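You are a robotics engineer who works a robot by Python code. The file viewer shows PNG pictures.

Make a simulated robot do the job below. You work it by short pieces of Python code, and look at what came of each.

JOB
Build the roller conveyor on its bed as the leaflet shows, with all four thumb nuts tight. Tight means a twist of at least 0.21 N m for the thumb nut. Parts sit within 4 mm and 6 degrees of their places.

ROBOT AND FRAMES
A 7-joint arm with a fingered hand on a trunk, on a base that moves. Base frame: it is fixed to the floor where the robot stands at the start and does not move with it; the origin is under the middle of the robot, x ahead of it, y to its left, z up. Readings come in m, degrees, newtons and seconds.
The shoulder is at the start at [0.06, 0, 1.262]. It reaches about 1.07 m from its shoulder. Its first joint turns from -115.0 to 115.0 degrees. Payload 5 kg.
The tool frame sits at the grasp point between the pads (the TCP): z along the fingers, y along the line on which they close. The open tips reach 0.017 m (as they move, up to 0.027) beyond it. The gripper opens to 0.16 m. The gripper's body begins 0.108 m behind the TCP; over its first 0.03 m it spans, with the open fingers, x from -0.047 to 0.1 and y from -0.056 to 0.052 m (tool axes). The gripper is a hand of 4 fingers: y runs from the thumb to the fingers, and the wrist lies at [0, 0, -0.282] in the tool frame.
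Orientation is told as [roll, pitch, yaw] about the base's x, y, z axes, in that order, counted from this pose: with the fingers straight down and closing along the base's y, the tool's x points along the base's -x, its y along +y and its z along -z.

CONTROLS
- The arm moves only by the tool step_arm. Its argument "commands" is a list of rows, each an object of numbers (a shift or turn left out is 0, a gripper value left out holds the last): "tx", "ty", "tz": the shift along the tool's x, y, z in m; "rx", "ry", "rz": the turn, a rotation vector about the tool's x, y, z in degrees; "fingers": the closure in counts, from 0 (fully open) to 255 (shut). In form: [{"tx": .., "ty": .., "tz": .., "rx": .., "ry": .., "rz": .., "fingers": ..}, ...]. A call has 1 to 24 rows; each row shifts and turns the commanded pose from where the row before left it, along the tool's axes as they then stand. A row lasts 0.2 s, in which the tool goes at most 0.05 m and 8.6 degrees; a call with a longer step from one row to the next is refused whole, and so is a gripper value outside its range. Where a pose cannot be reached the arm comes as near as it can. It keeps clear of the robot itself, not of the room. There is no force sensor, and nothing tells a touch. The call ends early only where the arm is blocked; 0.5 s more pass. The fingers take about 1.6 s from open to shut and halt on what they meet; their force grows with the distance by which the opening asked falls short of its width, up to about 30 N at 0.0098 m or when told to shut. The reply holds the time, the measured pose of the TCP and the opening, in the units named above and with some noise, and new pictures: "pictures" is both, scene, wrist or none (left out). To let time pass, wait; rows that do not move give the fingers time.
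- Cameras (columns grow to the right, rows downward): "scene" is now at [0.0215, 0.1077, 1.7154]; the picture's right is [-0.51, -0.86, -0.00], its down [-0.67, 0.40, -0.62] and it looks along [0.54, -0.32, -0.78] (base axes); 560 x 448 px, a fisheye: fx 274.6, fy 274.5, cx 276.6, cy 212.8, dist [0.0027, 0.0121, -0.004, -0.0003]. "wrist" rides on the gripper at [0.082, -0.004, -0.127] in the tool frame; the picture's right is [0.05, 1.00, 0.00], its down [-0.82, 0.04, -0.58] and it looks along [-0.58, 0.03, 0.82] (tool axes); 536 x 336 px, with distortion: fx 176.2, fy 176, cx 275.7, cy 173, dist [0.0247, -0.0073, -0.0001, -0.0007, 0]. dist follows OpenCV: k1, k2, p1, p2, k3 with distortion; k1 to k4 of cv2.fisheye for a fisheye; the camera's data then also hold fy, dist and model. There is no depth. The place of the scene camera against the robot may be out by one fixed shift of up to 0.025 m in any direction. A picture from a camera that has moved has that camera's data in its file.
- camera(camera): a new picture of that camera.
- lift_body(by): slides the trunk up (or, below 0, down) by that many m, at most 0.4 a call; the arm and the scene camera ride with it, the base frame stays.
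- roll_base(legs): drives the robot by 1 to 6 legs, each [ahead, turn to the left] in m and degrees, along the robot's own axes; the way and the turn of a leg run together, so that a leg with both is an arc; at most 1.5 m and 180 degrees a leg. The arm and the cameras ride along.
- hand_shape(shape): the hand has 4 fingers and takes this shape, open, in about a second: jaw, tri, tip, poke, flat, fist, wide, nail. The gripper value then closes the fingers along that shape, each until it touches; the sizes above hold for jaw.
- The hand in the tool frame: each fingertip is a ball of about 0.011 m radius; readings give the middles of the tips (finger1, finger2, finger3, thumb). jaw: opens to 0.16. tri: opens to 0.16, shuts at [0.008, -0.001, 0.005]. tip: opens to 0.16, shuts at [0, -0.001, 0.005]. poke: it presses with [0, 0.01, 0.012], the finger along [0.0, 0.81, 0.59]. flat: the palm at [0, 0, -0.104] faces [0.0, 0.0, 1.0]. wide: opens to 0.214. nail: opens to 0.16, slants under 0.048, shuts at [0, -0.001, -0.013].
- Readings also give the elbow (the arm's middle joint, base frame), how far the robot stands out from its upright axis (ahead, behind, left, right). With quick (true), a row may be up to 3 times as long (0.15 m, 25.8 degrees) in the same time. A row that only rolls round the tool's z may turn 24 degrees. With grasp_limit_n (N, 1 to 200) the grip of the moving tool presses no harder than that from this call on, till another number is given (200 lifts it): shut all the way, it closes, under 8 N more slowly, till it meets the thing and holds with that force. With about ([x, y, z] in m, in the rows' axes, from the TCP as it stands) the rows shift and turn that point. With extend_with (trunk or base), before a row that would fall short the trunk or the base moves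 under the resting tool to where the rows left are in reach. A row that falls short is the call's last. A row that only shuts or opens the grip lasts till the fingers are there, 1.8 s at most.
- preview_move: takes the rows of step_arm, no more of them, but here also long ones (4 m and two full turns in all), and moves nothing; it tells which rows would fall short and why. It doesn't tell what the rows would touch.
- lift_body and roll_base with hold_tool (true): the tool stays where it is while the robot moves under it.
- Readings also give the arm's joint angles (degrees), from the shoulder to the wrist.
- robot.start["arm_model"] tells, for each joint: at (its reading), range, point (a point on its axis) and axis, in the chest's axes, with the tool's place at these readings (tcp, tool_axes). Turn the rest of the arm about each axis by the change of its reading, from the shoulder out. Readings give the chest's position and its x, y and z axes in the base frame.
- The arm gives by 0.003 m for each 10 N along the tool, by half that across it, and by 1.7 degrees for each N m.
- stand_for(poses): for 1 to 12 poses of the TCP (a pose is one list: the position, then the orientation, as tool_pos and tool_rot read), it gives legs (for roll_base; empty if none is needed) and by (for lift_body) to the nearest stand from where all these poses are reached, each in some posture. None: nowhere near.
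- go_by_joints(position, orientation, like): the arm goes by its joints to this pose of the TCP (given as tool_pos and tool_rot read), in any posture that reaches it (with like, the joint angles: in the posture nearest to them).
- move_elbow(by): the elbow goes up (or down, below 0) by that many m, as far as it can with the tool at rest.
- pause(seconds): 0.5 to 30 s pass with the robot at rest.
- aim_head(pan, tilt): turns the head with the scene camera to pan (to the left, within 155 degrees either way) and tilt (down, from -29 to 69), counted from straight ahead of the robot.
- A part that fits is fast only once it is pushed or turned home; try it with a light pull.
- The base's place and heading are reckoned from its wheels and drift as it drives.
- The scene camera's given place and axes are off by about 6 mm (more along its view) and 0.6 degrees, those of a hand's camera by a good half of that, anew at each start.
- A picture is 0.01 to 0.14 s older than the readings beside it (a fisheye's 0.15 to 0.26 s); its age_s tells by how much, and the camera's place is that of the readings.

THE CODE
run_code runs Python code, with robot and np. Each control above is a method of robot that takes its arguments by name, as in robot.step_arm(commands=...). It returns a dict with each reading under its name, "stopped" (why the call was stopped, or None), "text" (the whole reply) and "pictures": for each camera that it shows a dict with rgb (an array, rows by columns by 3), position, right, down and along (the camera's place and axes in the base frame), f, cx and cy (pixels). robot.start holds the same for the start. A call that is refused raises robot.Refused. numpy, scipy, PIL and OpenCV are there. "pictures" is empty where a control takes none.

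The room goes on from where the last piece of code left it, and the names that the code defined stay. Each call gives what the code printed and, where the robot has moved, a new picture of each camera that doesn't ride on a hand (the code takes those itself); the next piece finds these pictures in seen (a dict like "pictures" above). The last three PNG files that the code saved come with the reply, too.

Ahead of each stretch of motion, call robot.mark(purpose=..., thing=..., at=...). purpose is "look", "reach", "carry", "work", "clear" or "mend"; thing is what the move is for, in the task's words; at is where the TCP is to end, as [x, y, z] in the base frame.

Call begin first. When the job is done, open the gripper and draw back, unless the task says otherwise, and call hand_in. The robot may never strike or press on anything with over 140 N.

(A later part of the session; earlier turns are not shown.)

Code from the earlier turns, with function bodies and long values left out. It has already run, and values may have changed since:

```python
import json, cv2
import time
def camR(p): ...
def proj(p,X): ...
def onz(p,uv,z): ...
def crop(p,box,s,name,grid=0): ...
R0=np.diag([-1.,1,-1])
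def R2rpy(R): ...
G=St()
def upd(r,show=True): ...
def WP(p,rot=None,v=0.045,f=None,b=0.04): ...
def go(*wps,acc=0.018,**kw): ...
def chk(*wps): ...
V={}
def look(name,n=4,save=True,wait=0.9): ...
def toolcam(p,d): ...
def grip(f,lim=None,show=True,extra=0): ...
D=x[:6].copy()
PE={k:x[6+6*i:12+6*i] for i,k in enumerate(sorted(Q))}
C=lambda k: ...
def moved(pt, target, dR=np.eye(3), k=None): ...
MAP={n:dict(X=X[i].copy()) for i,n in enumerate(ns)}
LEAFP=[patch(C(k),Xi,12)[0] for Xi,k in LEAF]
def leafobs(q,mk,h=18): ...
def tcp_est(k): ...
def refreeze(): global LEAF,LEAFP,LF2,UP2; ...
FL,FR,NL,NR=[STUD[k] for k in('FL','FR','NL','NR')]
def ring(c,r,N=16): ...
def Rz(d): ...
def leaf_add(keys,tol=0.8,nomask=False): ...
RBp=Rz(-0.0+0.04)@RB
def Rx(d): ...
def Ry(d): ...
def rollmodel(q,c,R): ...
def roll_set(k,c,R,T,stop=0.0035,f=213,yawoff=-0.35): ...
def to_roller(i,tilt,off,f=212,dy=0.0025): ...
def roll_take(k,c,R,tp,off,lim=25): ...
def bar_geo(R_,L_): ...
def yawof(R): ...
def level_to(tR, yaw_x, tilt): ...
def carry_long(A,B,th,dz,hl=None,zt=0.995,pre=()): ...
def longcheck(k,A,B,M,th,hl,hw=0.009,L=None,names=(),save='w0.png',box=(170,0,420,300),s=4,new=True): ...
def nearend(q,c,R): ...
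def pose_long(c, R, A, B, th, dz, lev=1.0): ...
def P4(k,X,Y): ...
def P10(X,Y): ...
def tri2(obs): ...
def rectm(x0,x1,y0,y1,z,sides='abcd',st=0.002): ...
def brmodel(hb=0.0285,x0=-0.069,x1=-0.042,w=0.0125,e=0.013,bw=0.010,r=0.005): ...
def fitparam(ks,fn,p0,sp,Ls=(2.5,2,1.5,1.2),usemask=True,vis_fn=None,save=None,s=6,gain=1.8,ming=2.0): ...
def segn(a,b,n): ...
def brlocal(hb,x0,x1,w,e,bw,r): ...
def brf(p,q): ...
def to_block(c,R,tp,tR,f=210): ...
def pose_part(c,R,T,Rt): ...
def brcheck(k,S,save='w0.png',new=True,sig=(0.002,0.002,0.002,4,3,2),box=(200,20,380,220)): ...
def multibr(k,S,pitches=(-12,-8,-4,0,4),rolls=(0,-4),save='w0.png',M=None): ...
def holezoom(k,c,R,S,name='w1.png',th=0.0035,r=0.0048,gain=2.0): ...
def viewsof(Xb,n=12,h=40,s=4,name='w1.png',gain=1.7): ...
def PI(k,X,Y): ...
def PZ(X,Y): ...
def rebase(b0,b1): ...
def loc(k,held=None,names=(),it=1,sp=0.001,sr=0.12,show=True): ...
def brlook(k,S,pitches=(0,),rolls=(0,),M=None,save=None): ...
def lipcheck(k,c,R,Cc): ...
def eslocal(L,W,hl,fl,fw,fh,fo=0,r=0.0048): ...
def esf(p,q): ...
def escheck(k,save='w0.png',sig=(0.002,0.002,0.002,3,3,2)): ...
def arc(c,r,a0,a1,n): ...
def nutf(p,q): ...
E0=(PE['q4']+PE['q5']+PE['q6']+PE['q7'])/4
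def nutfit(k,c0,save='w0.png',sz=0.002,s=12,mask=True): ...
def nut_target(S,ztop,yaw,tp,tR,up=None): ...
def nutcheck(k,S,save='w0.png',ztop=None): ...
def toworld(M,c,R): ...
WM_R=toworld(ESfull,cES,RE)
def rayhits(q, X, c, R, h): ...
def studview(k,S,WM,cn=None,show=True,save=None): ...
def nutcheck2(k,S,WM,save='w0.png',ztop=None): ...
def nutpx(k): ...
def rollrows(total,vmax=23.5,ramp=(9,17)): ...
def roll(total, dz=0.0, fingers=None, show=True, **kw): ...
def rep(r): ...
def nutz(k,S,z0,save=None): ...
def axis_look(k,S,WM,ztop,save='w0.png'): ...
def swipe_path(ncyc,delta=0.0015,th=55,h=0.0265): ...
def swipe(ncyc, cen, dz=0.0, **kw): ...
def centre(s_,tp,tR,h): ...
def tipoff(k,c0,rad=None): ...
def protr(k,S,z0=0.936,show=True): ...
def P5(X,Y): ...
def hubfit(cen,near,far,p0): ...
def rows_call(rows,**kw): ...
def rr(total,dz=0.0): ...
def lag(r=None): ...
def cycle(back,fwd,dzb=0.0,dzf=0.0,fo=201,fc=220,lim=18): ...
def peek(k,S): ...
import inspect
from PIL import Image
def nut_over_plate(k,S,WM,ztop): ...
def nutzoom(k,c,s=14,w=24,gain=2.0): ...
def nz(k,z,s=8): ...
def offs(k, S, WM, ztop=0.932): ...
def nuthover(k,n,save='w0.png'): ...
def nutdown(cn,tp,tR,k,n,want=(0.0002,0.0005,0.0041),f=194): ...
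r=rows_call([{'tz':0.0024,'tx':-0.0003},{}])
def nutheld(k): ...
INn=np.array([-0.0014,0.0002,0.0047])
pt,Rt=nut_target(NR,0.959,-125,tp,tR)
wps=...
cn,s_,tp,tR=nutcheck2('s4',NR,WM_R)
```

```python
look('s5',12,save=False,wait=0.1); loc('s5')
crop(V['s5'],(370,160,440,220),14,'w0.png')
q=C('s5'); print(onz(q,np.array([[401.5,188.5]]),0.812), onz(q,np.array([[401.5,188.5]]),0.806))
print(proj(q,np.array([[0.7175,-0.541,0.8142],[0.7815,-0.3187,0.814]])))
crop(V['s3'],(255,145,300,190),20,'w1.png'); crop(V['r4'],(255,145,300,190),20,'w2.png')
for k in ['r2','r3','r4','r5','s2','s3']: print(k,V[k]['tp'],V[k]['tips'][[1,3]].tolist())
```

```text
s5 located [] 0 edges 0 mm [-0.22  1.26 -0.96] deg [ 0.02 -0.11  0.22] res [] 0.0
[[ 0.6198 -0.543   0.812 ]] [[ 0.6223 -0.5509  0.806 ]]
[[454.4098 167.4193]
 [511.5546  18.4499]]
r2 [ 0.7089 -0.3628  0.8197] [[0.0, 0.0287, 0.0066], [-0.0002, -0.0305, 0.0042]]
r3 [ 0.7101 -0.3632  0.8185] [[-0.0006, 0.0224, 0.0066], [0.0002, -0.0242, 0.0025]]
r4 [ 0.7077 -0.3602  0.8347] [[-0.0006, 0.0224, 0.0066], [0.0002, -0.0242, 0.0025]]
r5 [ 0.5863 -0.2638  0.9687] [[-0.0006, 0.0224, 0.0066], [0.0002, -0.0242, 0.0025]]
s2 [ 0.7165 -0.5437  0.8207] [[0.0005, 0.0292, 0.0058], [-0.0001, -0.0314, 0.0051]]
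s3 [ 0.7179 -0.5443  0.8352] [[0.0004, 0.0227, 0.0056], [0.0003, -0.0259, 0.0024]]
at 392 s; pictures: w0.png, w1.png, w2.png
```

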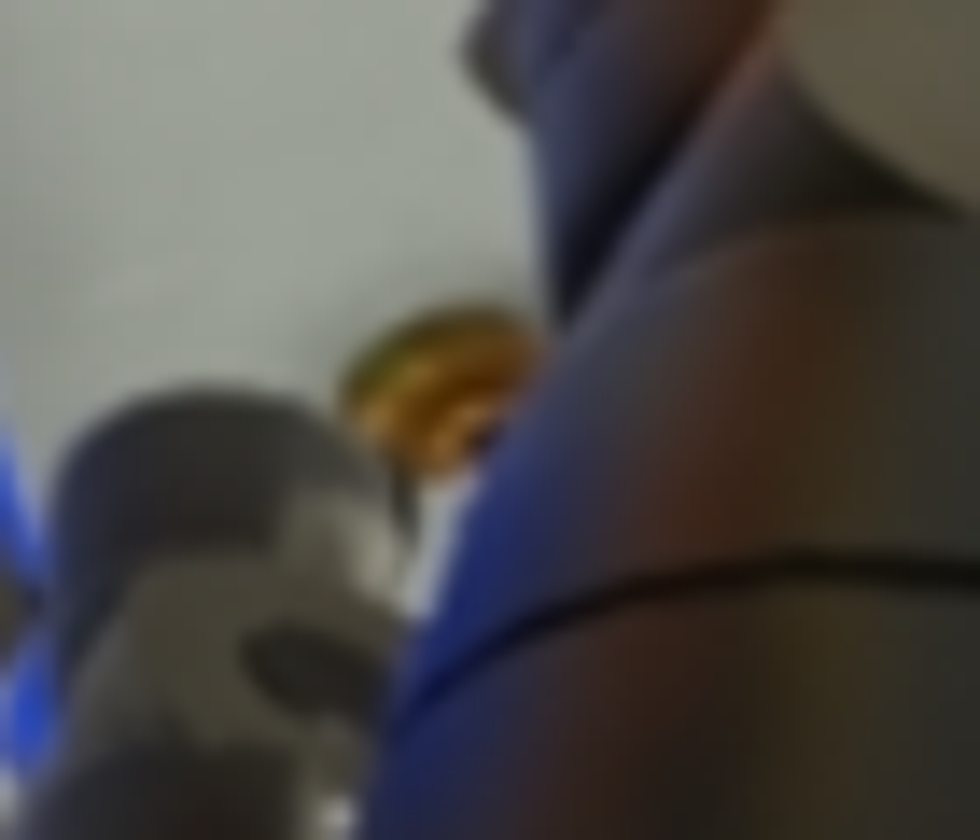

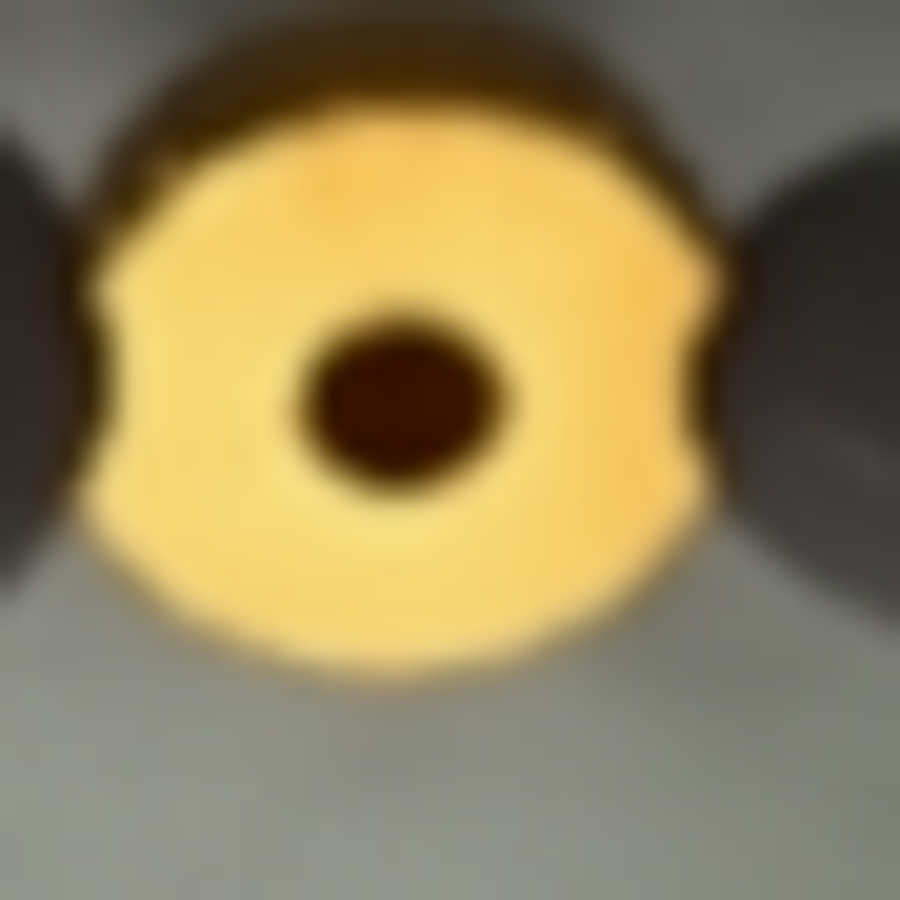

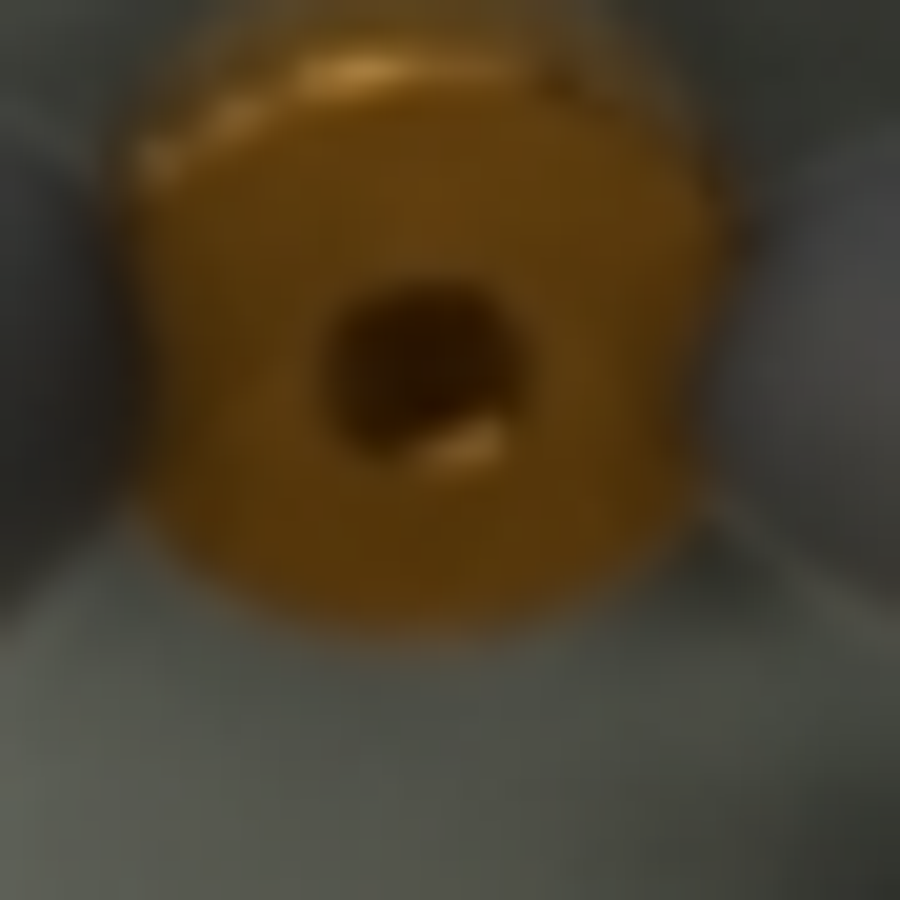

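```python
robot.mark(purpose='mend',thing='thumb nut',at=[0.62,-0.545,0.81])
r=robot.hand_shape(shape='nail'); G.f=0; upd(r)
Rt=Rz(-128)@R0
OFF=np.array([0.0035,0.002,0.001])
hov=np.array([0.621,-0.546,0.865])+OFF
wps=[WP(G.p+[0.05,-0.09,0.002],Rt,f=90,b=0.05),WP(hov+[-0.01,0.02,0.04],Rt,f=175,b=0.04),WP(hov,Rt,v=0.025,f=185)]
go(*wps,grasp_limit_n=6)
look('s6',8,save=False,wait=0.6); PE['s6']=E0.copy(); loc('s6')
crop(V['s6'],(0,0,536,336),2,'w1.png'); crop(V['s6'],(190,80,380,230),6,'w0.png')
```

```text
t 392.7 pos [0.4706, -0.2577, 0.9632] rot [2.9, -0.2, -124.8] open 0.1597 stop None
  q [29.3, 24.7, -1.7, 134.1, -4.1, 21.1, -2.8] base [0.0779, -0.0525, -0.1] chest [0.0771, -0.0527, 1.2631]
  tips [[0.0294, 0.1221, -0.0118], [0.0003, 0.0812, 0.0093], [-0.0304, 0.1218, -0.0138], [0.0, -0.0853, 0.007]]
t 395.4 pos [0.6201, -0.5469, 0.8669] rot [-0.1, -0.4, -128.3] open 0.0492 stop None
  q [43.5, 66.8, -3.1, 64.6, -11.9, 56.9, -24.0] base [0.0779, -0.0525, -0.1] chest [0.077, -0.0528, 1.2631]
  tips [[0.03, 0.1211, -0.0118], [-0.0002, 0.0304, -0.0127], [-0.0304, 0.122, -0.0122], [0.0, -0.0359, -0.0099]]
  rows 11 meas-cmd mm [-4.4 -2.9  0.9] deg [-0.25  0.33 -0.3 ]
s6 located [] 0 edges 0 mm [-0.22  1.26 -0.96] deg [ 0.02 -0.11  0.22] res [] 0.0
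at 395 s; pictures: scene, w1.png, w0.png
```

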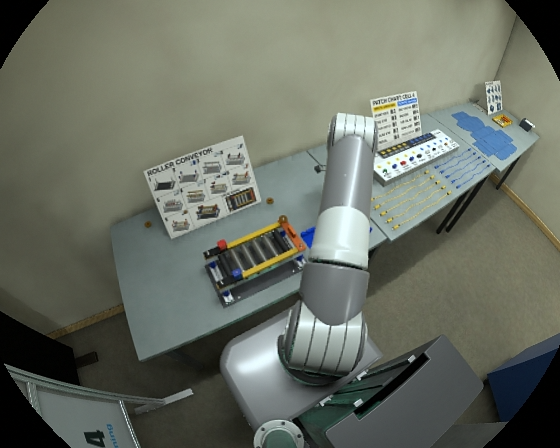

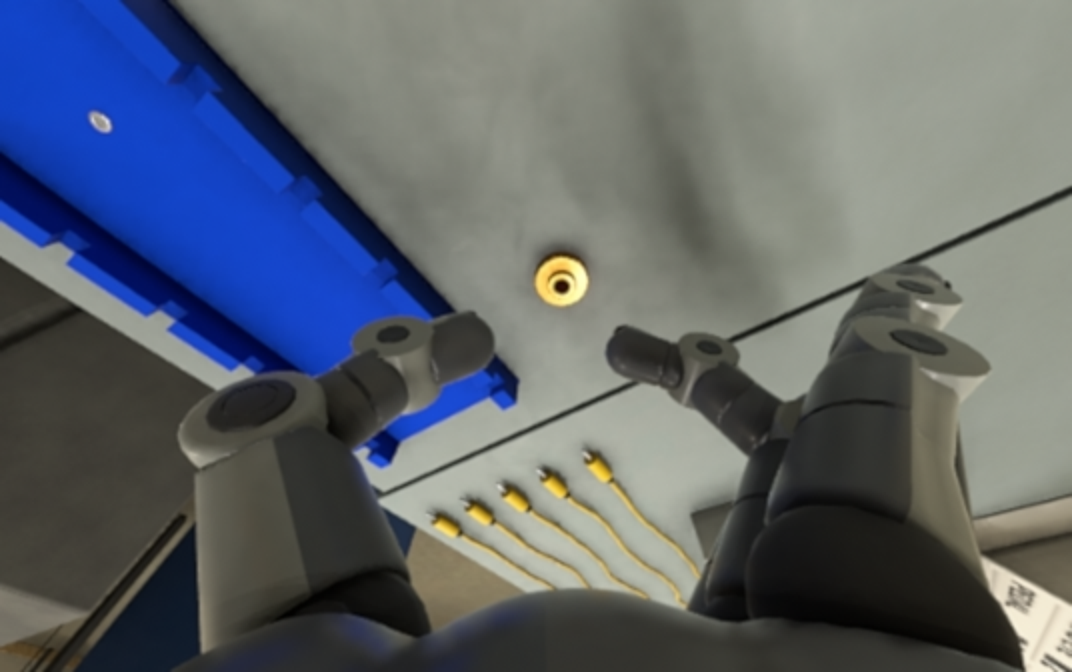

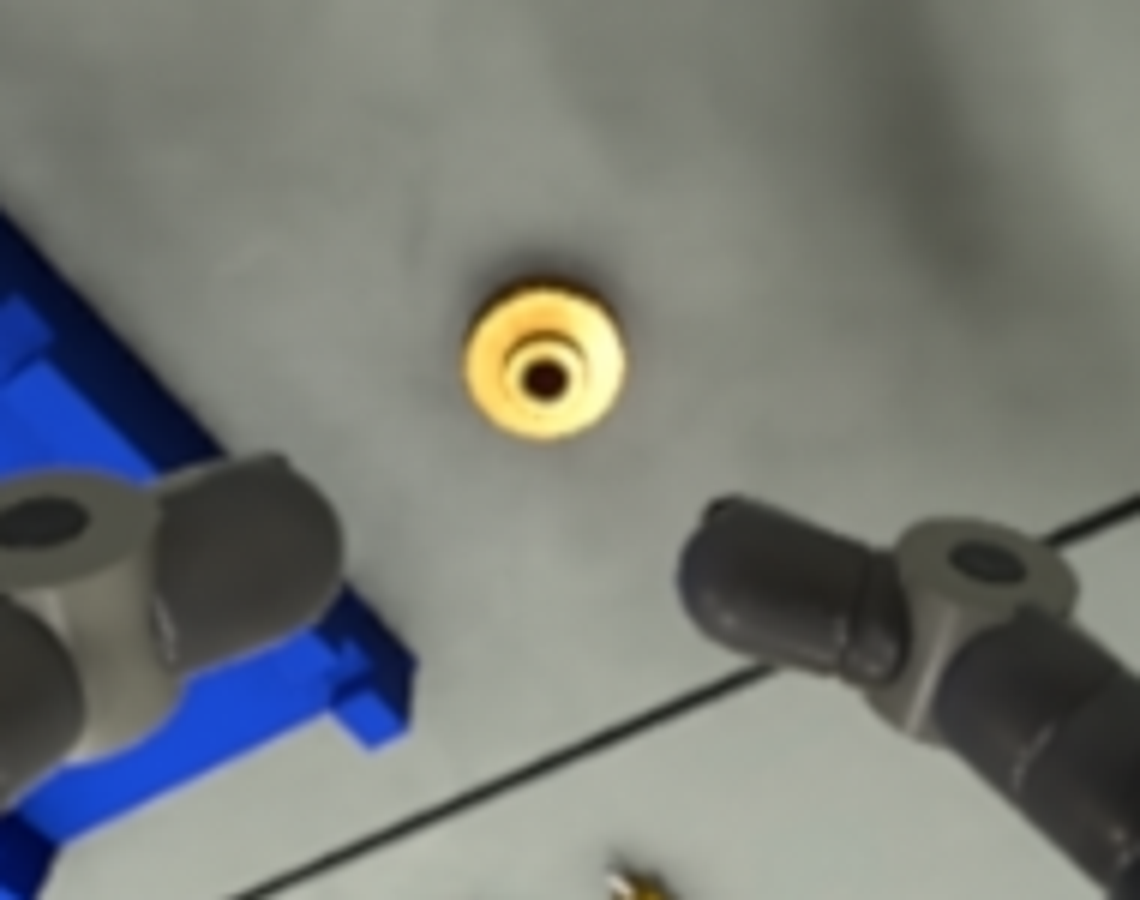

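```python
def on_toolx(k,px,x):
    t=toolcam(V[k],D); 
    # ray through the pixel in the tool frame
    a=np.array(onz(t,np.array([px],float),0.0)).reshape(3); d=a-t['position']; return t['position']+d*(x-t['position'][0])/d[0]
for nm,px,x in [('th hub',(218,162),0.010),('th mid',(158,193),0.013),('f hub',(341,166),0.009),('f mid',(383,204),0.011),('sp hub',(470,147),0.039),('sp mid',(472,175),0.041)]:
    print(nm,np.round(on_toolx('s1',px,x),4))
print('nail shape')
for nm,px,x in [('th hub',(197,167),0.010),('th mid',(126,203),0.013),('f hub',(354.5,174),0.009),('th nail',(237.5,157),0.005),('f nail',(308.5,165),0.005)]:
    print(nm,np.round(on_toolx('s6',px,x),4))
def nutud(p,q):
    c=p[:3]; a=np.arctan2(*(q['position']-c)[[1,0]])   # c: middle of the knurl's upper face
    return np.r_[arc(c,0.015,a+np.pi-1.5,a+np.pi+1.5,24),arc(c,0.015,a-1.2,a+1.2,18),ring(c+[0,0,p[3]],0.0043,16),arc(c+[0,0,p[3]],p[4],a-1.2,a+1.2,14)]
q=C('s6'); c0=np.array(onz(q,np.array([[280.8,140.3]]),0.8095)).reshape(3); print(c0)
p=fitparam(['s6'],nutud,np.r_[c0,0.0045,0.0075],[.003,.003,.0007,.002,.002],save='w0.png',s=14,gain=1.0,usemask=False); print(p)
tp,tR=tcp_est('s6'); print(tp,tp-G.p,R2rpy(tR))
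crop(V['s6'],(60,0,300,240),4,'w1.png'); crop(V['s1'],(0,30,180,280),4,'w2.png')
```

```text
th hub [ 0.01   -0.0427 -0.0131]
th mid [ 0.013  -0.0645 -0.052 ]
f hub [ 0.009   0.0516 -0.0097]
f mid [ 0.011   0.0625 -0.0522]
sp hub [ 0.039   0.1142 -0.0302]
sp mid [ 0.041   0.0833 -0.0633]
nail shape
th hub [ 0.01   -0.0553 -0.0209]
th mid [ 0.013  -0.0758 -0.0601]
f hub [ 0.009   0.0585 -0.0199]
th nail [ 0.005  -0.0316  0.0038]
f nail [ 0.005   0.0276 -0.0039]
[ 0.6235 -0.5522  0.8095]
p [0.6226, -0.5526, 0.8087, 0.0052, 0.0074] sd [0.0002, 0.0003, 0.0006, 0.0005, 0.0002] med 0.16
[ 0.6226 -0.5526  0.8087  0.0052  0.0074]
[ 0.6198 -0.5456  0.8665] [-0.0047 -0.0016  0.0005] [   0.0269   -0.3948 -128.0462]
at 395 s; pictures: w0.png, w1.png, w2.png
```

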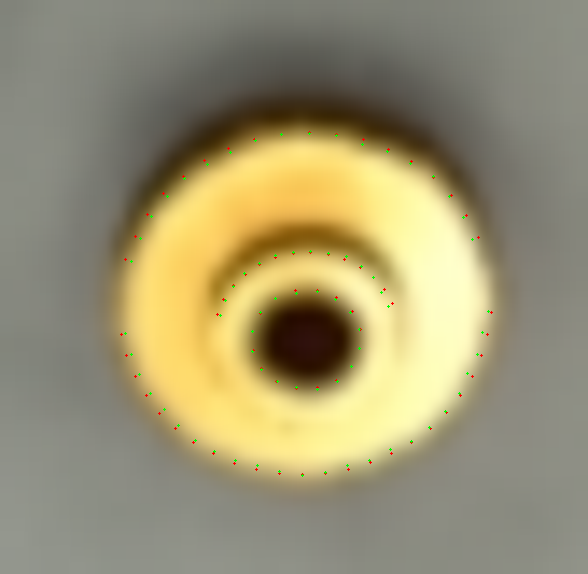

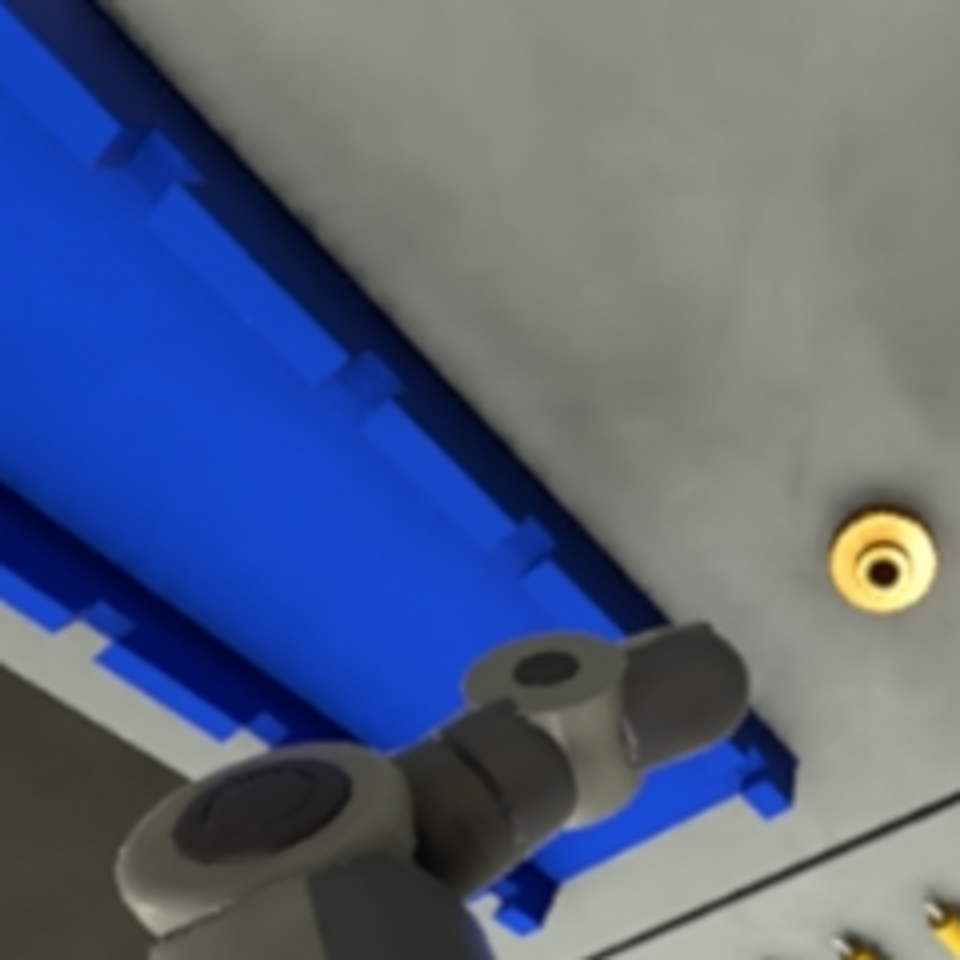

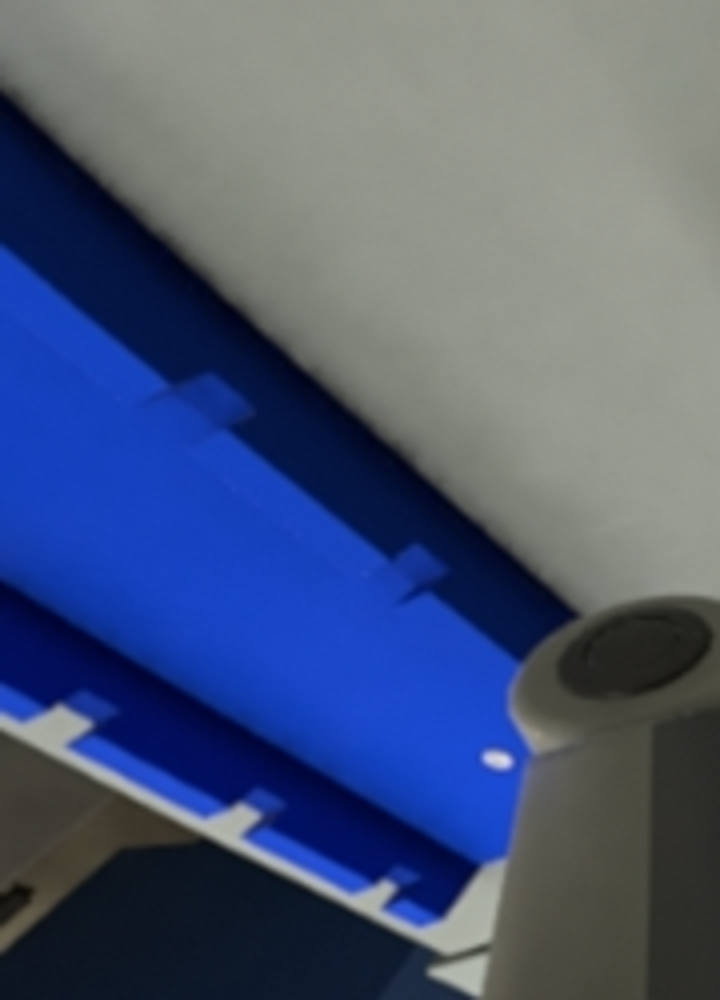

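```python
q=C('s6')
b=np.array(onz(q,np.array([[130,51.],[222.5,150],[259.2,190.5]]),0.8005)); print(b)
for h in (0.815,0.82,0.825,0.83,0.835): print(h,np.round(onz(q,np.array([[258.7,200.7],[147,89.5],[191,141]]),h)[:,:2],4).tolist())
P0=np.array([0,-0.001,0.0045])
def Rpin(yaw,th,roll=0): return Rz(yaw)@Rx(roll)@Ry(th)@Rx(3.5)@R0
def handpts(spare,half=0.0245):
    S=[]  # x,y,z,r,name
    def link(a,b,r,n,m=5):
        for t in np.linspace(0,1,m): S.append((*(np.array(a)*(1-t)+np.array(b)*t),r,n))
    S.append((0,-half-0.001,0.0035,0.011,'thtip')); S.append((0,half-0.002,0.006,0.011,'ftip'))
    for x in (-0.005,0.005):
        link((x,-half-0.011,-0.017),(x,-0.062,-0.054),0.0135,'th'); link((x,-0.062,-0.054),(x,-0.045,-0.12),0.017,'th2')
        link((x,half+0.017,-0.012),(x,0.058,-0.054),0.0115,'f'); link((x,0.058,-0.054),(x,0.045,-0.11),0.0125,'f2')
    for x in (-0.03,0.03):
        tip=(x,0.124,-0.0146) if spare==0 else (x,0.095,0.0045); mid=(x,0.083,-0.063) if spare==0 else (x,0.072,-0.058)
        S.append((*tip,0.011,'sptip')); link(np.array(tip)*0.7+np.array(mid)*0.3,mid,0.014,'sp'); link(mid,(x,0.045,-0.11),0.015,'sp2')
    for x in (-0.047,0.1):
        for y in (-0.056,0,0.052):
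            for z in (-0.108,-0.138): S.append((x,y,z,0.0,'body'))
    link((0,0,-0.19),(0,0,-0.282),0.062,'wrist',3)
    return np.array([s[:4] for s in S],float),[s[4] for s in S]
def boxdist(P,c,R,h): d=np.abs((P-c)@R)-h; return np.linalg.norm(np.maximum(d,0),axis=1)+np.minimum(d.max(1),0)
def clear(p,R,spare,half=0.0245,boxes=(),table=True,top=4):
    H,nm=handpts(spare,half); P=p+H[:,:3]@R.T; out={}
    D_=[('table',P[:,2]-0.8005)] if table else []
    D_+=[(n,boxdist(P,*bx)) for n,bx in boxes]
    for n,d in D_:
        d=d-H[:,3]
        for g in set(nm):
            out[(n,g)]=min(d[i] for i in range(len(nm)) if nm[i]==g)
    return [(a+'-'+g,round(v*1e3,1)) for (a,g),v in sorted(out.items(),key=lambda kv:kv[1])[:top]]
```

```text
[[ 0.5606 -0.4096  0.8005]
 [ 0.5561 -0.5258  0.8005]
 [ 0.5519 -0.6031  0.8005]]
0.815 [[0.5485, -0.6081], [0.5534, -0.4389], [0.5447, -0.4948]]
0.82 [[0.5519, -0.6044], [0.5566, -0.44], [0.5482, -0.4944]]
0.825 [[0.5552, -0.6007], [0.5599, -0.4411], [0.5517, -0.4939]]
0.83 [[0.5586, -0.597], [0.5631, -0.4422], [0.5552, -0.4934]]
0.835 [[0.562, -0.5933], [0.5664, -0.4433], [0.5587, -0.4929]]
at 395 s; pictures: none, as the robot has not moved
```

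```python
TRAY=('tray',(np.array([0.505,-0.462,0.813]),Rz(-2.6),np.array([0.054,0.143,0.013])))
# leaflet as a leaning slab
lv=np.array([0.16,0,0.265]); ll=np.linalg.norm(lv); ez=lv/ll; ey=np.array([0,1.,0]); ex=np.cross(ey,ez)
LEAF=('leaf',(np.array([0.80,-0.08,0.8005])+lv/2+ex*0.02,np.c_[ex,ey,ez],np.array([0.02,0.212,ll/2])))
NUTA=('nA',(np.array([0.7815,-0.3187,0.807]),np.eye(3),np.array([0.015,0.015,0.007])))
CONV=('conv',(np.array([0.5346,-0.1157,0.875]),RBp,np.array([0.078,0.165,0.072])))
BX=[TRAY,LEAF,NUTA,CONV]
yaw=-120; N0=np.array([0.6226,-0.5526,0.8115]); N1=np.array([0.68,-0.46,0.8155])
def pinpose(c,yaw,th,roll=0): R=Rpin(yaw,th,roll); return c-R@P0,R
for nm,c,th,ro,sp,hf in [('grasp1',N0,-40,0,0,0.031),('grasp1 shut',N0+[0,0,0.012],-40,0,1,0.0245),('place1',N1,55,10,1,0.0245),('place1',N1,53,9,1,0.0245),('open',N1,53,9,1,0.031),('grasp2',N1,-38,0,0,0.031)]:
    p,R=pinpose(c,yaw,th,ro); w=p-0.282*R[:,2]
    print(nm,clear(p,R,sp,hf,BX,top=7),'wrist dist',round(np.linalg.norm(w-[0.138,-0.053,1.262]),3))
OFF=G.p-tp
pa,Ra=pinpose(N0,yaw,-40); pb,Rb=pinpose(N1,yaw,54,9.5); pc,Rc=pinpose(N1,yaw,-38)
chk(WP(pa+OFF,Ra)); chk(WP(pa+OFF,Ra),WP(pb+OFF,Rb)); chk(WP(pa+OFF,Ra),WP(pb+OFF,Rb),WP(pc+OFF,Rc))
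```

```text
grasp1 [('table-thtip', np.float64(-0.7)), ('table-ftip', np.float64(0.3)), ('table-sptip', np.float64(1.2)), ('table-sp', np.float64(8.7)), ('table-th', np.float64(8.8)), ('table-f', np.float64(11.2)), ('tray-th', np.float64(19.7))] wrist dist 0.693
grasp1 shut [('table-sptip', np.float64(-2.8)), ('table-sp', np.float64(8.2)), ('table-thtip', np.float64(11.6)), ('table-ftip', np.float64(12.0)), ('table-th', np.float64(21.1)), ('table-f', np.float64(22.9)), ('tray-th', np.float64(28.9))] wrist dist 0.689
place1 [('table-thtip', np.float64(-0.5)), ('table-sptip', np.float64(-0.3)), ('table-th', np.float64(2.2)), ('table-sp', np.float64(5.7)), ('table-ftip', np.float64(8.1)), ('tray-body', np.float64(9.9)), ('table-th2', np.float64(13.7))] wrist dist 0.76
place1 [('table-sptip', np.float64(-1.2)), ('table-thtip', np.float64(-0.1)), ('table-th', np.float64(3.5)), ('table-sp', np.float64(5.4)), ('table-ftip', np.float64(7.6)), ('tray-body', np.float64(12.2)), ('table-th2', np.float64(16.5))] wrist dist 0.755
open [('table-thtip', np.float64(-1.4)), ('table-sptip', np.float64(-1.2)), ('table-th', np.float64(2.2)), ('table-sp', np.float64(5.4)), ('table-ftip', np.float64(8.9)), ('tray-body', np.float64(12.2)), ('table-th2', np.float64(16.5))] wrist dist 0.755
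grasp2 [('table-thtip', np.float64(3.3)), ('table-ftip', np.float64(4.3)), ('table-sptip', np.float64(6.6)), ('table-th', np.float64(13.4)), ('table-sp', np.float64(14.4)), ('table-f', np.float64(15.8)), ('nA-body', np.float64(33.5))] wrist dist 0.699
8 rows: every row is in reach
fingertips at the last pose, as now bent (base frame): [[0.748, -0.584, 0.81], [0.657, -0.561, 0.826], [0.725, -0.624, 0.849], [0.597, -0.531, 0.821]]
20 rows: every row is in reach
fingertips at the last pose, as now bent (base frame): [[0.779, -0.522, 0.873], [0.7, -0.491, 0.831], [0.769, -0.557, 0.825], [0.646, -0.454, 0.816]]
31 rows: every row is in reach
fingertips at the last pose, as now bent (base frame): [[0.806, -0.491, 0.815], [0.715, -0.469, 0.829], [0.783, -0.533, 0.852], [0.655, -0.439, 0.825]]
at 395 s; pictures: scene
```

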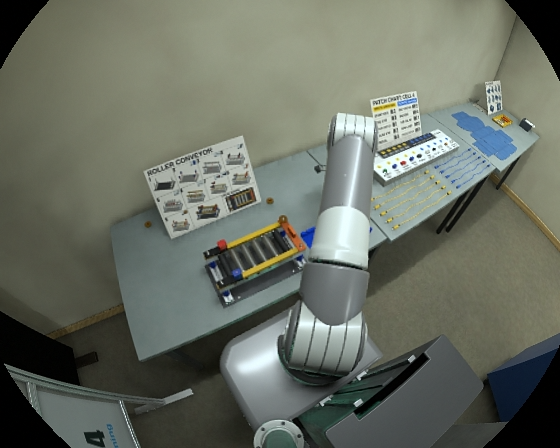

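```python
robot.mark(purpose='mend',thing='thumb nut',at=[0.623,-0.553,0.815])
r=robot.hand_shape(shape='tip'); G.f=0
pa,Ra=pinpose(N0,yaw,-40)
go(WP(pa+OFF+[0,0,0.034],Ra,f=170,b=0.012),WP(pa+OFF+[0,0,0.016],Ra,v=0.01,f=188))
def udlook(k,c0,save='w0.png',sz=0.0006):
    look(k,6,save=False,wait=0.3); PE[k]=E0.copy(); loc(k); tp,tR=tcp_est(k)
    p=fitparam([k],nutud,np.r_[c0,0.0052,0.0074],[.004,.004,sz,.0003,.0002],save=save,s=12,gain=1.2,usemask=False)
    tips=V[k]['tips']; W=tp+tips@tR.T
    print('nut',p[:3],'pinch',np.round(tp+tR@P0,4),'nut-pinch local',np.round(Rz(yaw).T@(p[:3]-tp-tR@P0)*1e3,1),'true-cmd',np.round((tp-G.p)*1e3,1),'tips z',np.round(W[:,2],4))
    return p[:3],tp,tR
crop(look('s7',4,save=False,wait=0.2),(0,0,536,336),2,'w1.png')
cn,tp,tR=udlook('s7',np.array([0.6226,-0.5526,0.8092]))
```

```text
t 398.6 pos [0.6266, -0.5549, 0.8309] rot [3.2, -40.4, -120.1] open 0.0524 stop None
  q [13.5, 79.0, -29.6, 67.0, -30.0, 47.1, 9.8] base [0.0779, -0.0525, -0.1] chest [0.0769, -0.052, 1.2646]
  tips [[0.0297, 0.1254, -0.0154], [-0.0001, 0.0318, 0.0056], [-0.0304, 0.1229, -0.0124], [0.0002, -0.0433, 0.0041]]
  rows 9 meas-cmd mm [-2.8 -6.1  0.4] deg [-0.23  0.4  -0.29]
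Traceback (most recent call last):
  File "code224", line 6, in udlook
    look(k,6,save=False,wait=0.3); PE[k]=E0.copy(); loc(k); tp,tR=tcp_est(k)
                                                    ~~~^^^
  File "code163", line 5, in loc
    locate2(k,names,sp=sp,sr=sr,e0=e,held=held,show=show and i==it-1); e=PE[k].copy()
    ~~~~~~~^^^^^^^^^^^^^^^^^^^^^^^^^^^^^^^^^^^^^^^^^^^^^^^^^^^^^^^^^^
  File "code67", line 22, in locate2
    lo=leafobs(q,mk)
  File "code27", line 12, in leafobs
    for (Xi,_),t in zip(LEAF,LEAFP):
        ^^^^^^
ValueError: too many values to unpack (expected 2)
at 399 s; pictures: scene, w1.png
```

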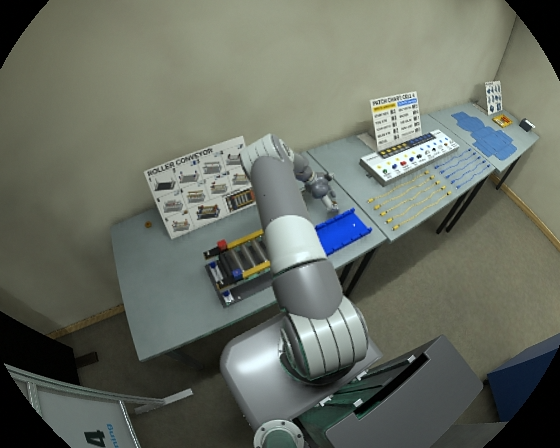

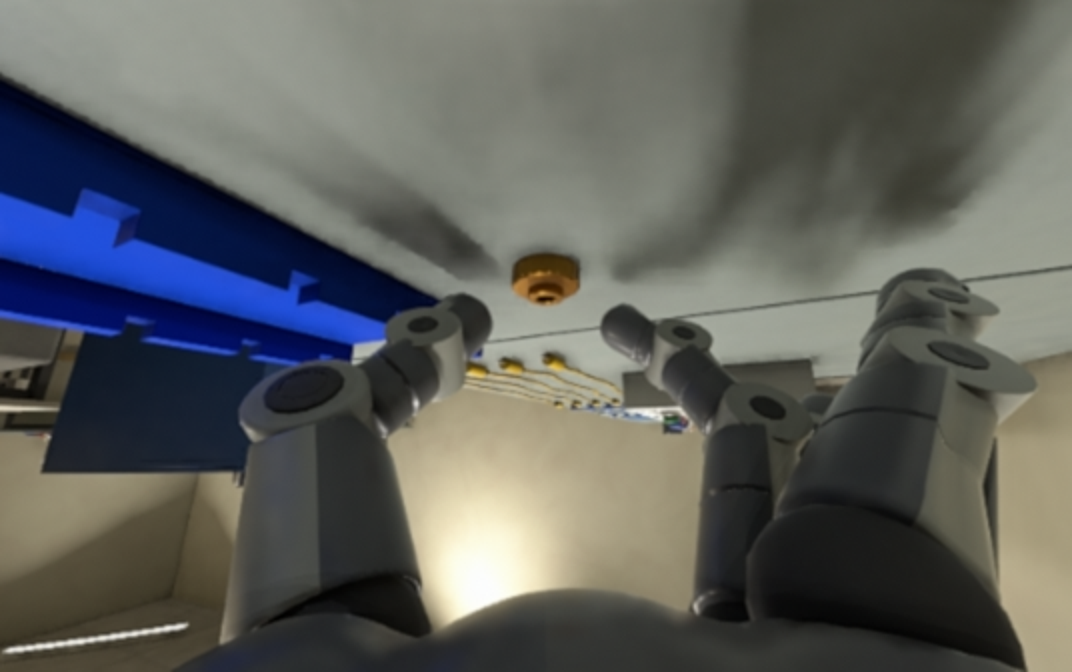

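```python
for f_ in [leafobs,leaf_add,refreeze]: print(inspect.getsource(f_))
print(len(LEAFP), type(LEAFP[0]))
mine={'b','q','c','p','lv','ll','ez','ey','ex','yaw','N0','N1','P0','clear','TRAY','CONV','BX','NUTA','LEAF','OFF','hov','h','w','ks','ims','a','k','v','n','nm','px','x','R','th','ro','sp','hf','pa','pb','pc','Ra','Rb','Rc','rows','r2','r','c0','nz','offs'}
import dis
for n_,o in list(globals().items()):
    if inspect.isfunction(o):
        def gl(co):
            s={i.argval for i in dis.get_instructions(co) if i.opname=='LOAD_GLOBAL'}
            for k_ in co.co_consts:
                if inspect.iscode(k_): s|=gl(k_)
            return s
        u=gl(o.__code__)&mine
        if u: print(n_,u)
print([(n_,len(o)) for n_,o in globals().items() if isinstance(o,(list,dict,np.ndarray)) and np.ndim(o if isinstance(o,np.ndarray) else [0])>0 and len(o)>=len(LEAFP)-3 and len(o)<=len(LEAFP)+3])
```

```text
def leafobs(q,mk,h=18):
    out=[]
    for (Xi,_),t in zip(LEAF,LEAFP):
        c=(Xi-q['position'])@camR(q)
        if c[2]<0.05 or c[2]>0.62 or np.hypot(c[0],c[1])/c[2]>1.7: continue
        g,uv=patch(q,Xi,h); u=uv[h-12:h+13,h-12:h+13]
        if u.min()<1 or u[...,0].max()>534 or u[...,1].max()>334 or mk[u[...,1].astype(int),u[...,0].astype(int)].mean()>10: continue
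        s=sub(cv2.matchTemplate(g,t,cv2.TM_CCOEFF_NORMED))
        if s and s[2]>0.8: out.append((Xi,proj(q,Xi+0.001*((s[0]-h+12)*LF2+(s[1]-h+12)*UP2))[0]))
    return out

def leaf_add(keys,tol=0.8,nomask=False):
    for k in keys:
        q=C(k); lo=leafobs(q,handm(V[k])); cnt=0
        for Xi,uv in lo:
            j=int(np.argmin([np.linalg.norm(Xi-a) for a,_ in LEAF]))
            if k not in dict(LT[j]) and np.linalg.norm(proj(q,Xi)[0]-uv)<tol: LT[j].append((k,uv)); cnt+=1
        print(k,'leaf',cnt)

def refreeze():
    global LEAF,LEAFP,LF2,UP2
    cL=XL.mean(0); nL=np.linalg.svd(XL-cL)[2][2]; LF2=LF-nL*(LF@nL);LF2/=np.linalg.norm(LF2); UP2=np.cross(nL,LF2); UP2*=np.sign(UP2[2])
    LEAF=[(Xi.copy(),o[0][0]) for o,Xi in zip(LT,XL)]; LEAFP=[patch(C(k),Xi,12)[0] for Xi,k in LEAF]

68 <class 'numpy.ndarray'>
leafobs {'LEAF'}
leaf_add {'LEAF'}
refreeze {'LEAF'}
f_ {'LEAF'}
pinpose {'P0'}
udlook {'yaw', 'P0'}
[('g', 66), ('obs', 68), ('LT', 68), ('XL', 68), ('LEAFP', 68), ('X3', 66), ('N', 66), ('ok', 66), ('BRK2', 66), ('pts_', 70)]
at 399 s; pictures: none, as the robot has not moved
```

```python
LEAFBOX=LEAF; BX=[TRAY,LEAFBOX,NUTA,CONV]; oldP=[t.copy() for t in LEAFP]
refreeze(); print('patches same',max(float(np.abs(a_.astype(float)-b_).max()) for a_,b_ in zip(oldP,LEAFP)))
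cn,tp,tR=udlook('s7',np.array([0.6226,-0.5526,0.8092]))
print(V['s7']['tips'])
r=robot.pause(seconds=0.5); upd(r)
crop(V['s7'],(200,100,350,200),8,'w1.png')
```

```text
patches same 0.0
s7 located [] 0 edges 0 mm [-0.22  1.26 -0.96] deg [ 0.02 -0.11  0.22] res [] 0.0
p [0.6245, -0.5521, 0.8086, 0.005, 0.0075] sd [0.0005, 0.001, 0.0005, 0.0002, 0.0002] med 0.34
nut [ 0.6245 -0.5521  0.8086] pinch [ 0.6243 -0.5544  0.8259] nut-pinch local [ -2.1  -0.9 -17.3] true-cmd [-3.  -3.4 -1.1] tips z [0.8275 0.8266 0.8641 0.8241]
[[ 0.0297  0.1254 -0.0154]
 [-0.0001  0.0318  0.0056]
 [-0.0304  0.1229 -0.0124]
 [ 0.0002 -0.0433  0.0041]]
t 399.3 pos [0.6267, -0.5549, 0.8306] rot [3.2, -40.4, -120.1] open 0.0421 stop None
  q [13.5, 79.0, -29.6, 67.0, -30.0, 47.0, 9.8] base [0.0779, -0.0525, -0.1] chest [0.077, -0.0519, 1.2646]
  tips [[0.0297, 0.1254, -0.0154], [0.0001, 0.0303, 0.0057], [-0.0299, 0.1224, -0.0119], [0.0002, -0.036, 0.0039]]
at 399 s; pictures: scene, w0.png, w1.png
```

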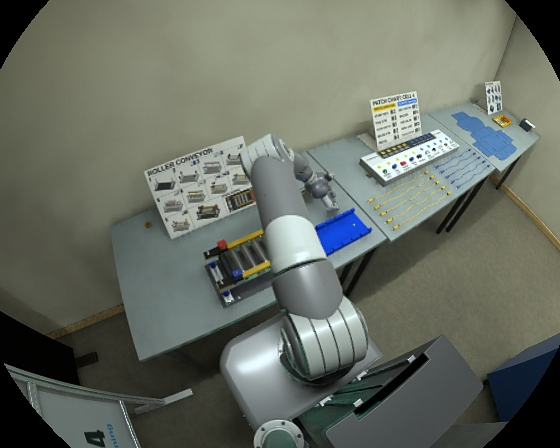

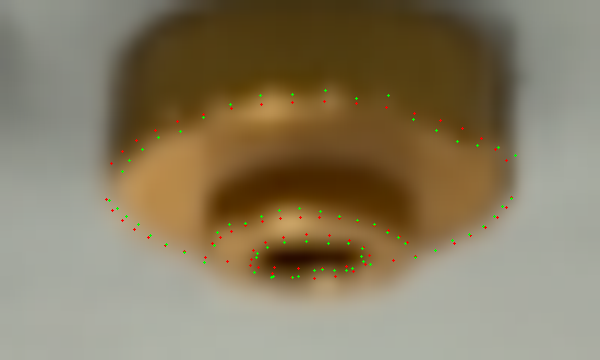

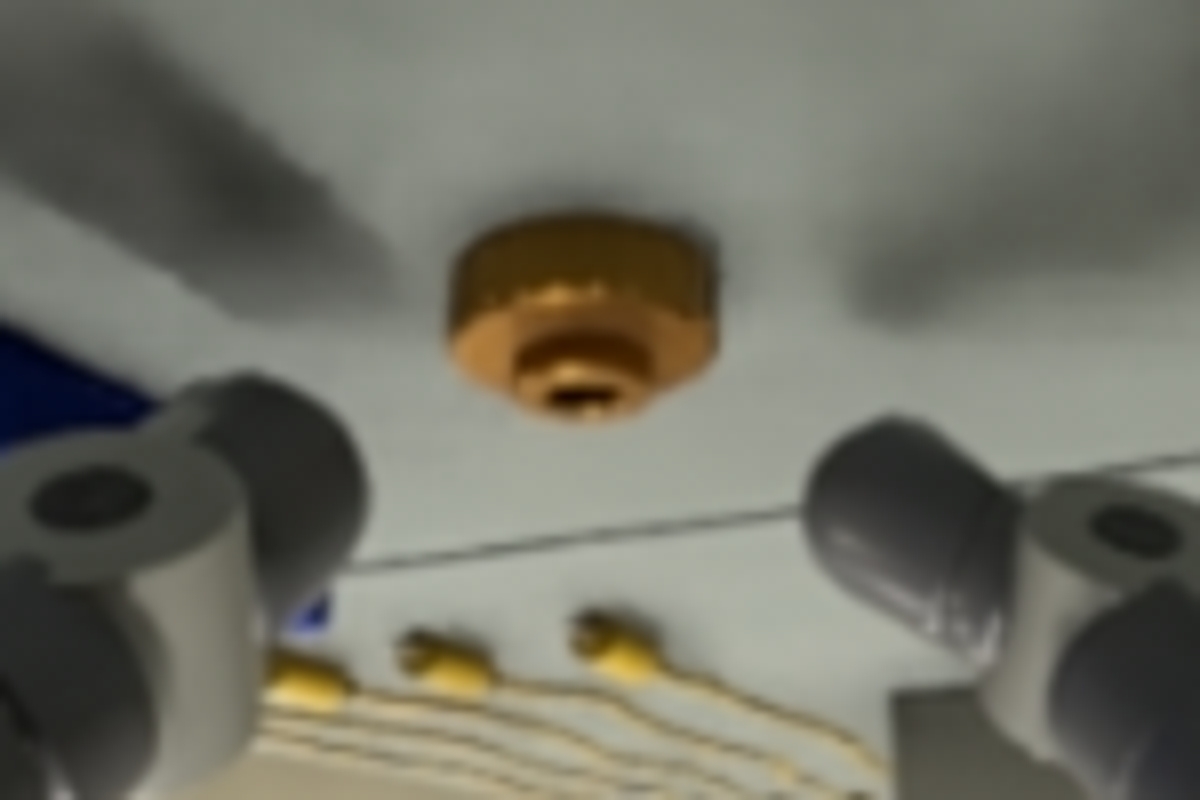

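```python
Rt=Rpin(yaw,-38.5,-0.7); pin=tp+tR@P0
tg=pin+Rz(yaw)@np.array([-0.0014,-0.0004,-0.0152])
pt,Rc_=moved(pin,tg,Rt@tR.T)
go(WP(pt+[0,0,0.005],Rc_,v=0.008,f=194,b=0.003),WP(pt,Rc_,v=0.004,f=196))
r=robot.pause(seconds=0.5); upd(r)
cn,tp,tR=udlook('s8',cn)
crop(V['s8'],(200,100,350,200),8,'w1.png')
```

```text
t 400.3 pos [0.6273, -0.5531, 0.8202] rot [2.2, -38.8, -119.6] open 0.0379 stop None
  q [15.1, 79.7, -28.1, 65.4, -29.5, 47.5, 8.0] base [0.0779, -0.0525, -0.1] chest [0.0767, -0.0526, 1.2636]
  tips [[0.0297, 0.1207, -0.0112], [0.0002, 0.0275, 0.0063], [-0.0297, 0.1234, -0.0141], [0.0002, -0.0323, 0.0035]]
  rows 3 meas-cmd mm [-2.4 -5.5  4.7] deg [-0.43  0.68 -0.41]
t 400.8 pos [0.6275, -0.553, 0.8203] rot [2.0, -38.7, -119.4] open 0.0378 stop None
  q [15.1, 79.7, -28.0, 65.2, -29.5, 47.8, 7.8] base [0.0779, -0.0525, -0.1] chest [0.0767, -0.0526, 1.2634]
  tips [[0.03, 0.1232, -0.0132], [-0.0001, 0.029, 0.0063], [-0.0304, 0.1227, -0.0148], [0.0002, -0.0323, 0.0035]]
s8 located [] 0 edges 0 mm [-0.22  1.26 -0.96] deg [ 0.02 -0.11  0.22] res [] 0.0
p [0.6242, -0.5541, 0.8083, 0.005, 0.0075] sd [0.0006, 0.0011, 0.0004, 0.0002, 0.0002] med 0.33
nut [ 0.6242 -0.5541  0.8083] pinch [ 0.6251 -0.5537  0.8159] nut-pinch local [ 0.8 -0.6 -7.6] true-cmd [-2.5 -4.   3.9] tips z [0.8145 0.8154 0.8536 0.8156]
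at 401 s; pictures: scene, w0.png, w1.png
```

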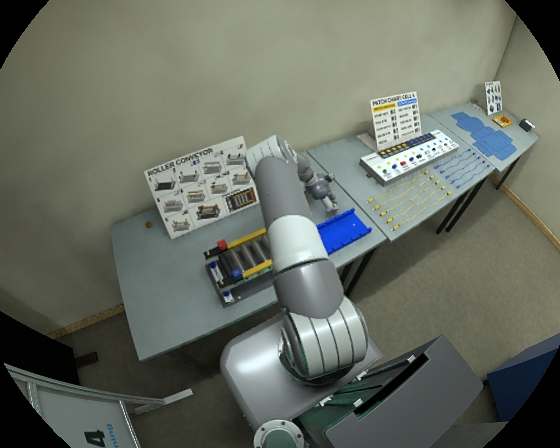

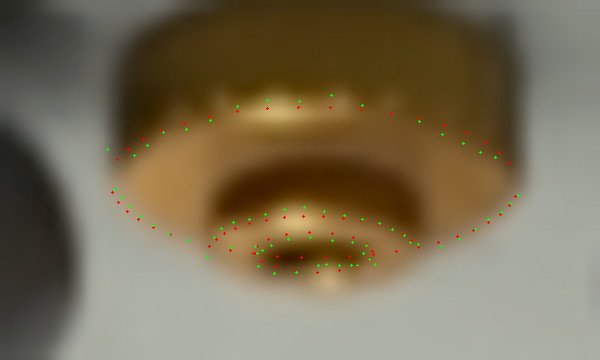

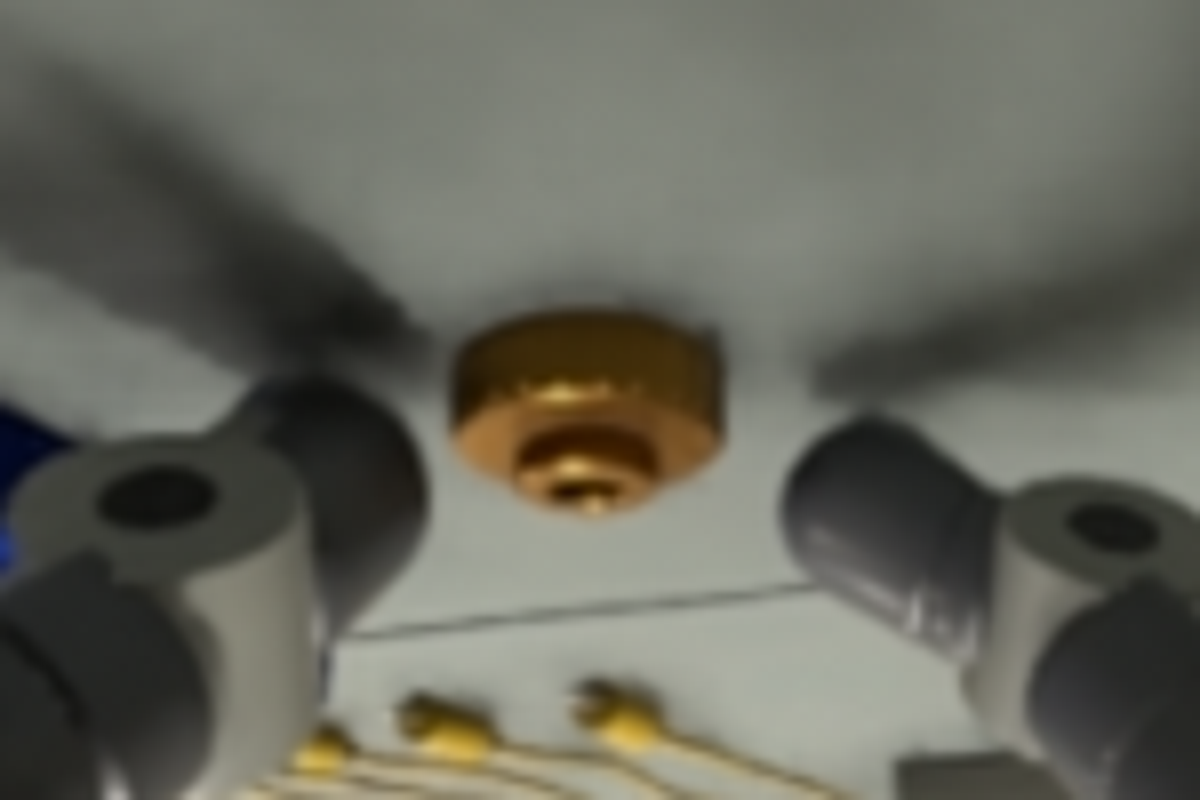

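```python
look('s9',16,save=False,wait=0.1); PE['s9']=PE['s8'].copy()
def zoomk(k,box,s,gain=2.2,gam=0.8):
    a=V[k]['rgb'][box[1]:box[3],box[0]:box[2]].astype(np.float32)
    a=cv2.resize(a,None,fx=s,fy=s,interpolation=cv2.INTER_CUBIC); return np.clip(255*(np.clip(a,0,255)*gain/255)**gam,0,255).astype(np.uint8)
Image.fromarray(zoomk('s9',(190,110,536,200),5,1.6)).save('w0.png')
Image.fromarray(np.vstack([zoomk('s6',(195,145,345,200),10,1.7),zoomk('s1',(195,135,345,190),10,1.7)])).save('w1.png')
crop(V['s9'],(0,0,536,336),2,'w2.png')
t=toolcam(V['s9'],D); print(t['position'],camR(t))
print(proj(t,V['s9']['tips']),proj(t,V['s6']['tips']),proj(t,V['s1']['tips']))
```

```text
[ 0.0819 -0.0036 -0.1254] [[ 0.0525 -0.8135 -0.5791]
 [ 0.9986  0.0414  0.0323]
 [-0.0023 -0.58    0.8146]]
[[451.8932 147.9509]
 [307.3484 163.6177]
 [409.9209 209.2816]
 [236.9729 161.9845]] [[447.3589 146.9061]
 [312.6221 176.584 ]
 [407.3497 207.1016]
 [229.4511 170.8979]] [[456.0253 148.7463]
 [308.6064 164.1518]
 [411.7166 209.1108]
 [237.8982 162.3293]]
at 401 s; pictures: w0.png, w1.png, w2.png
```

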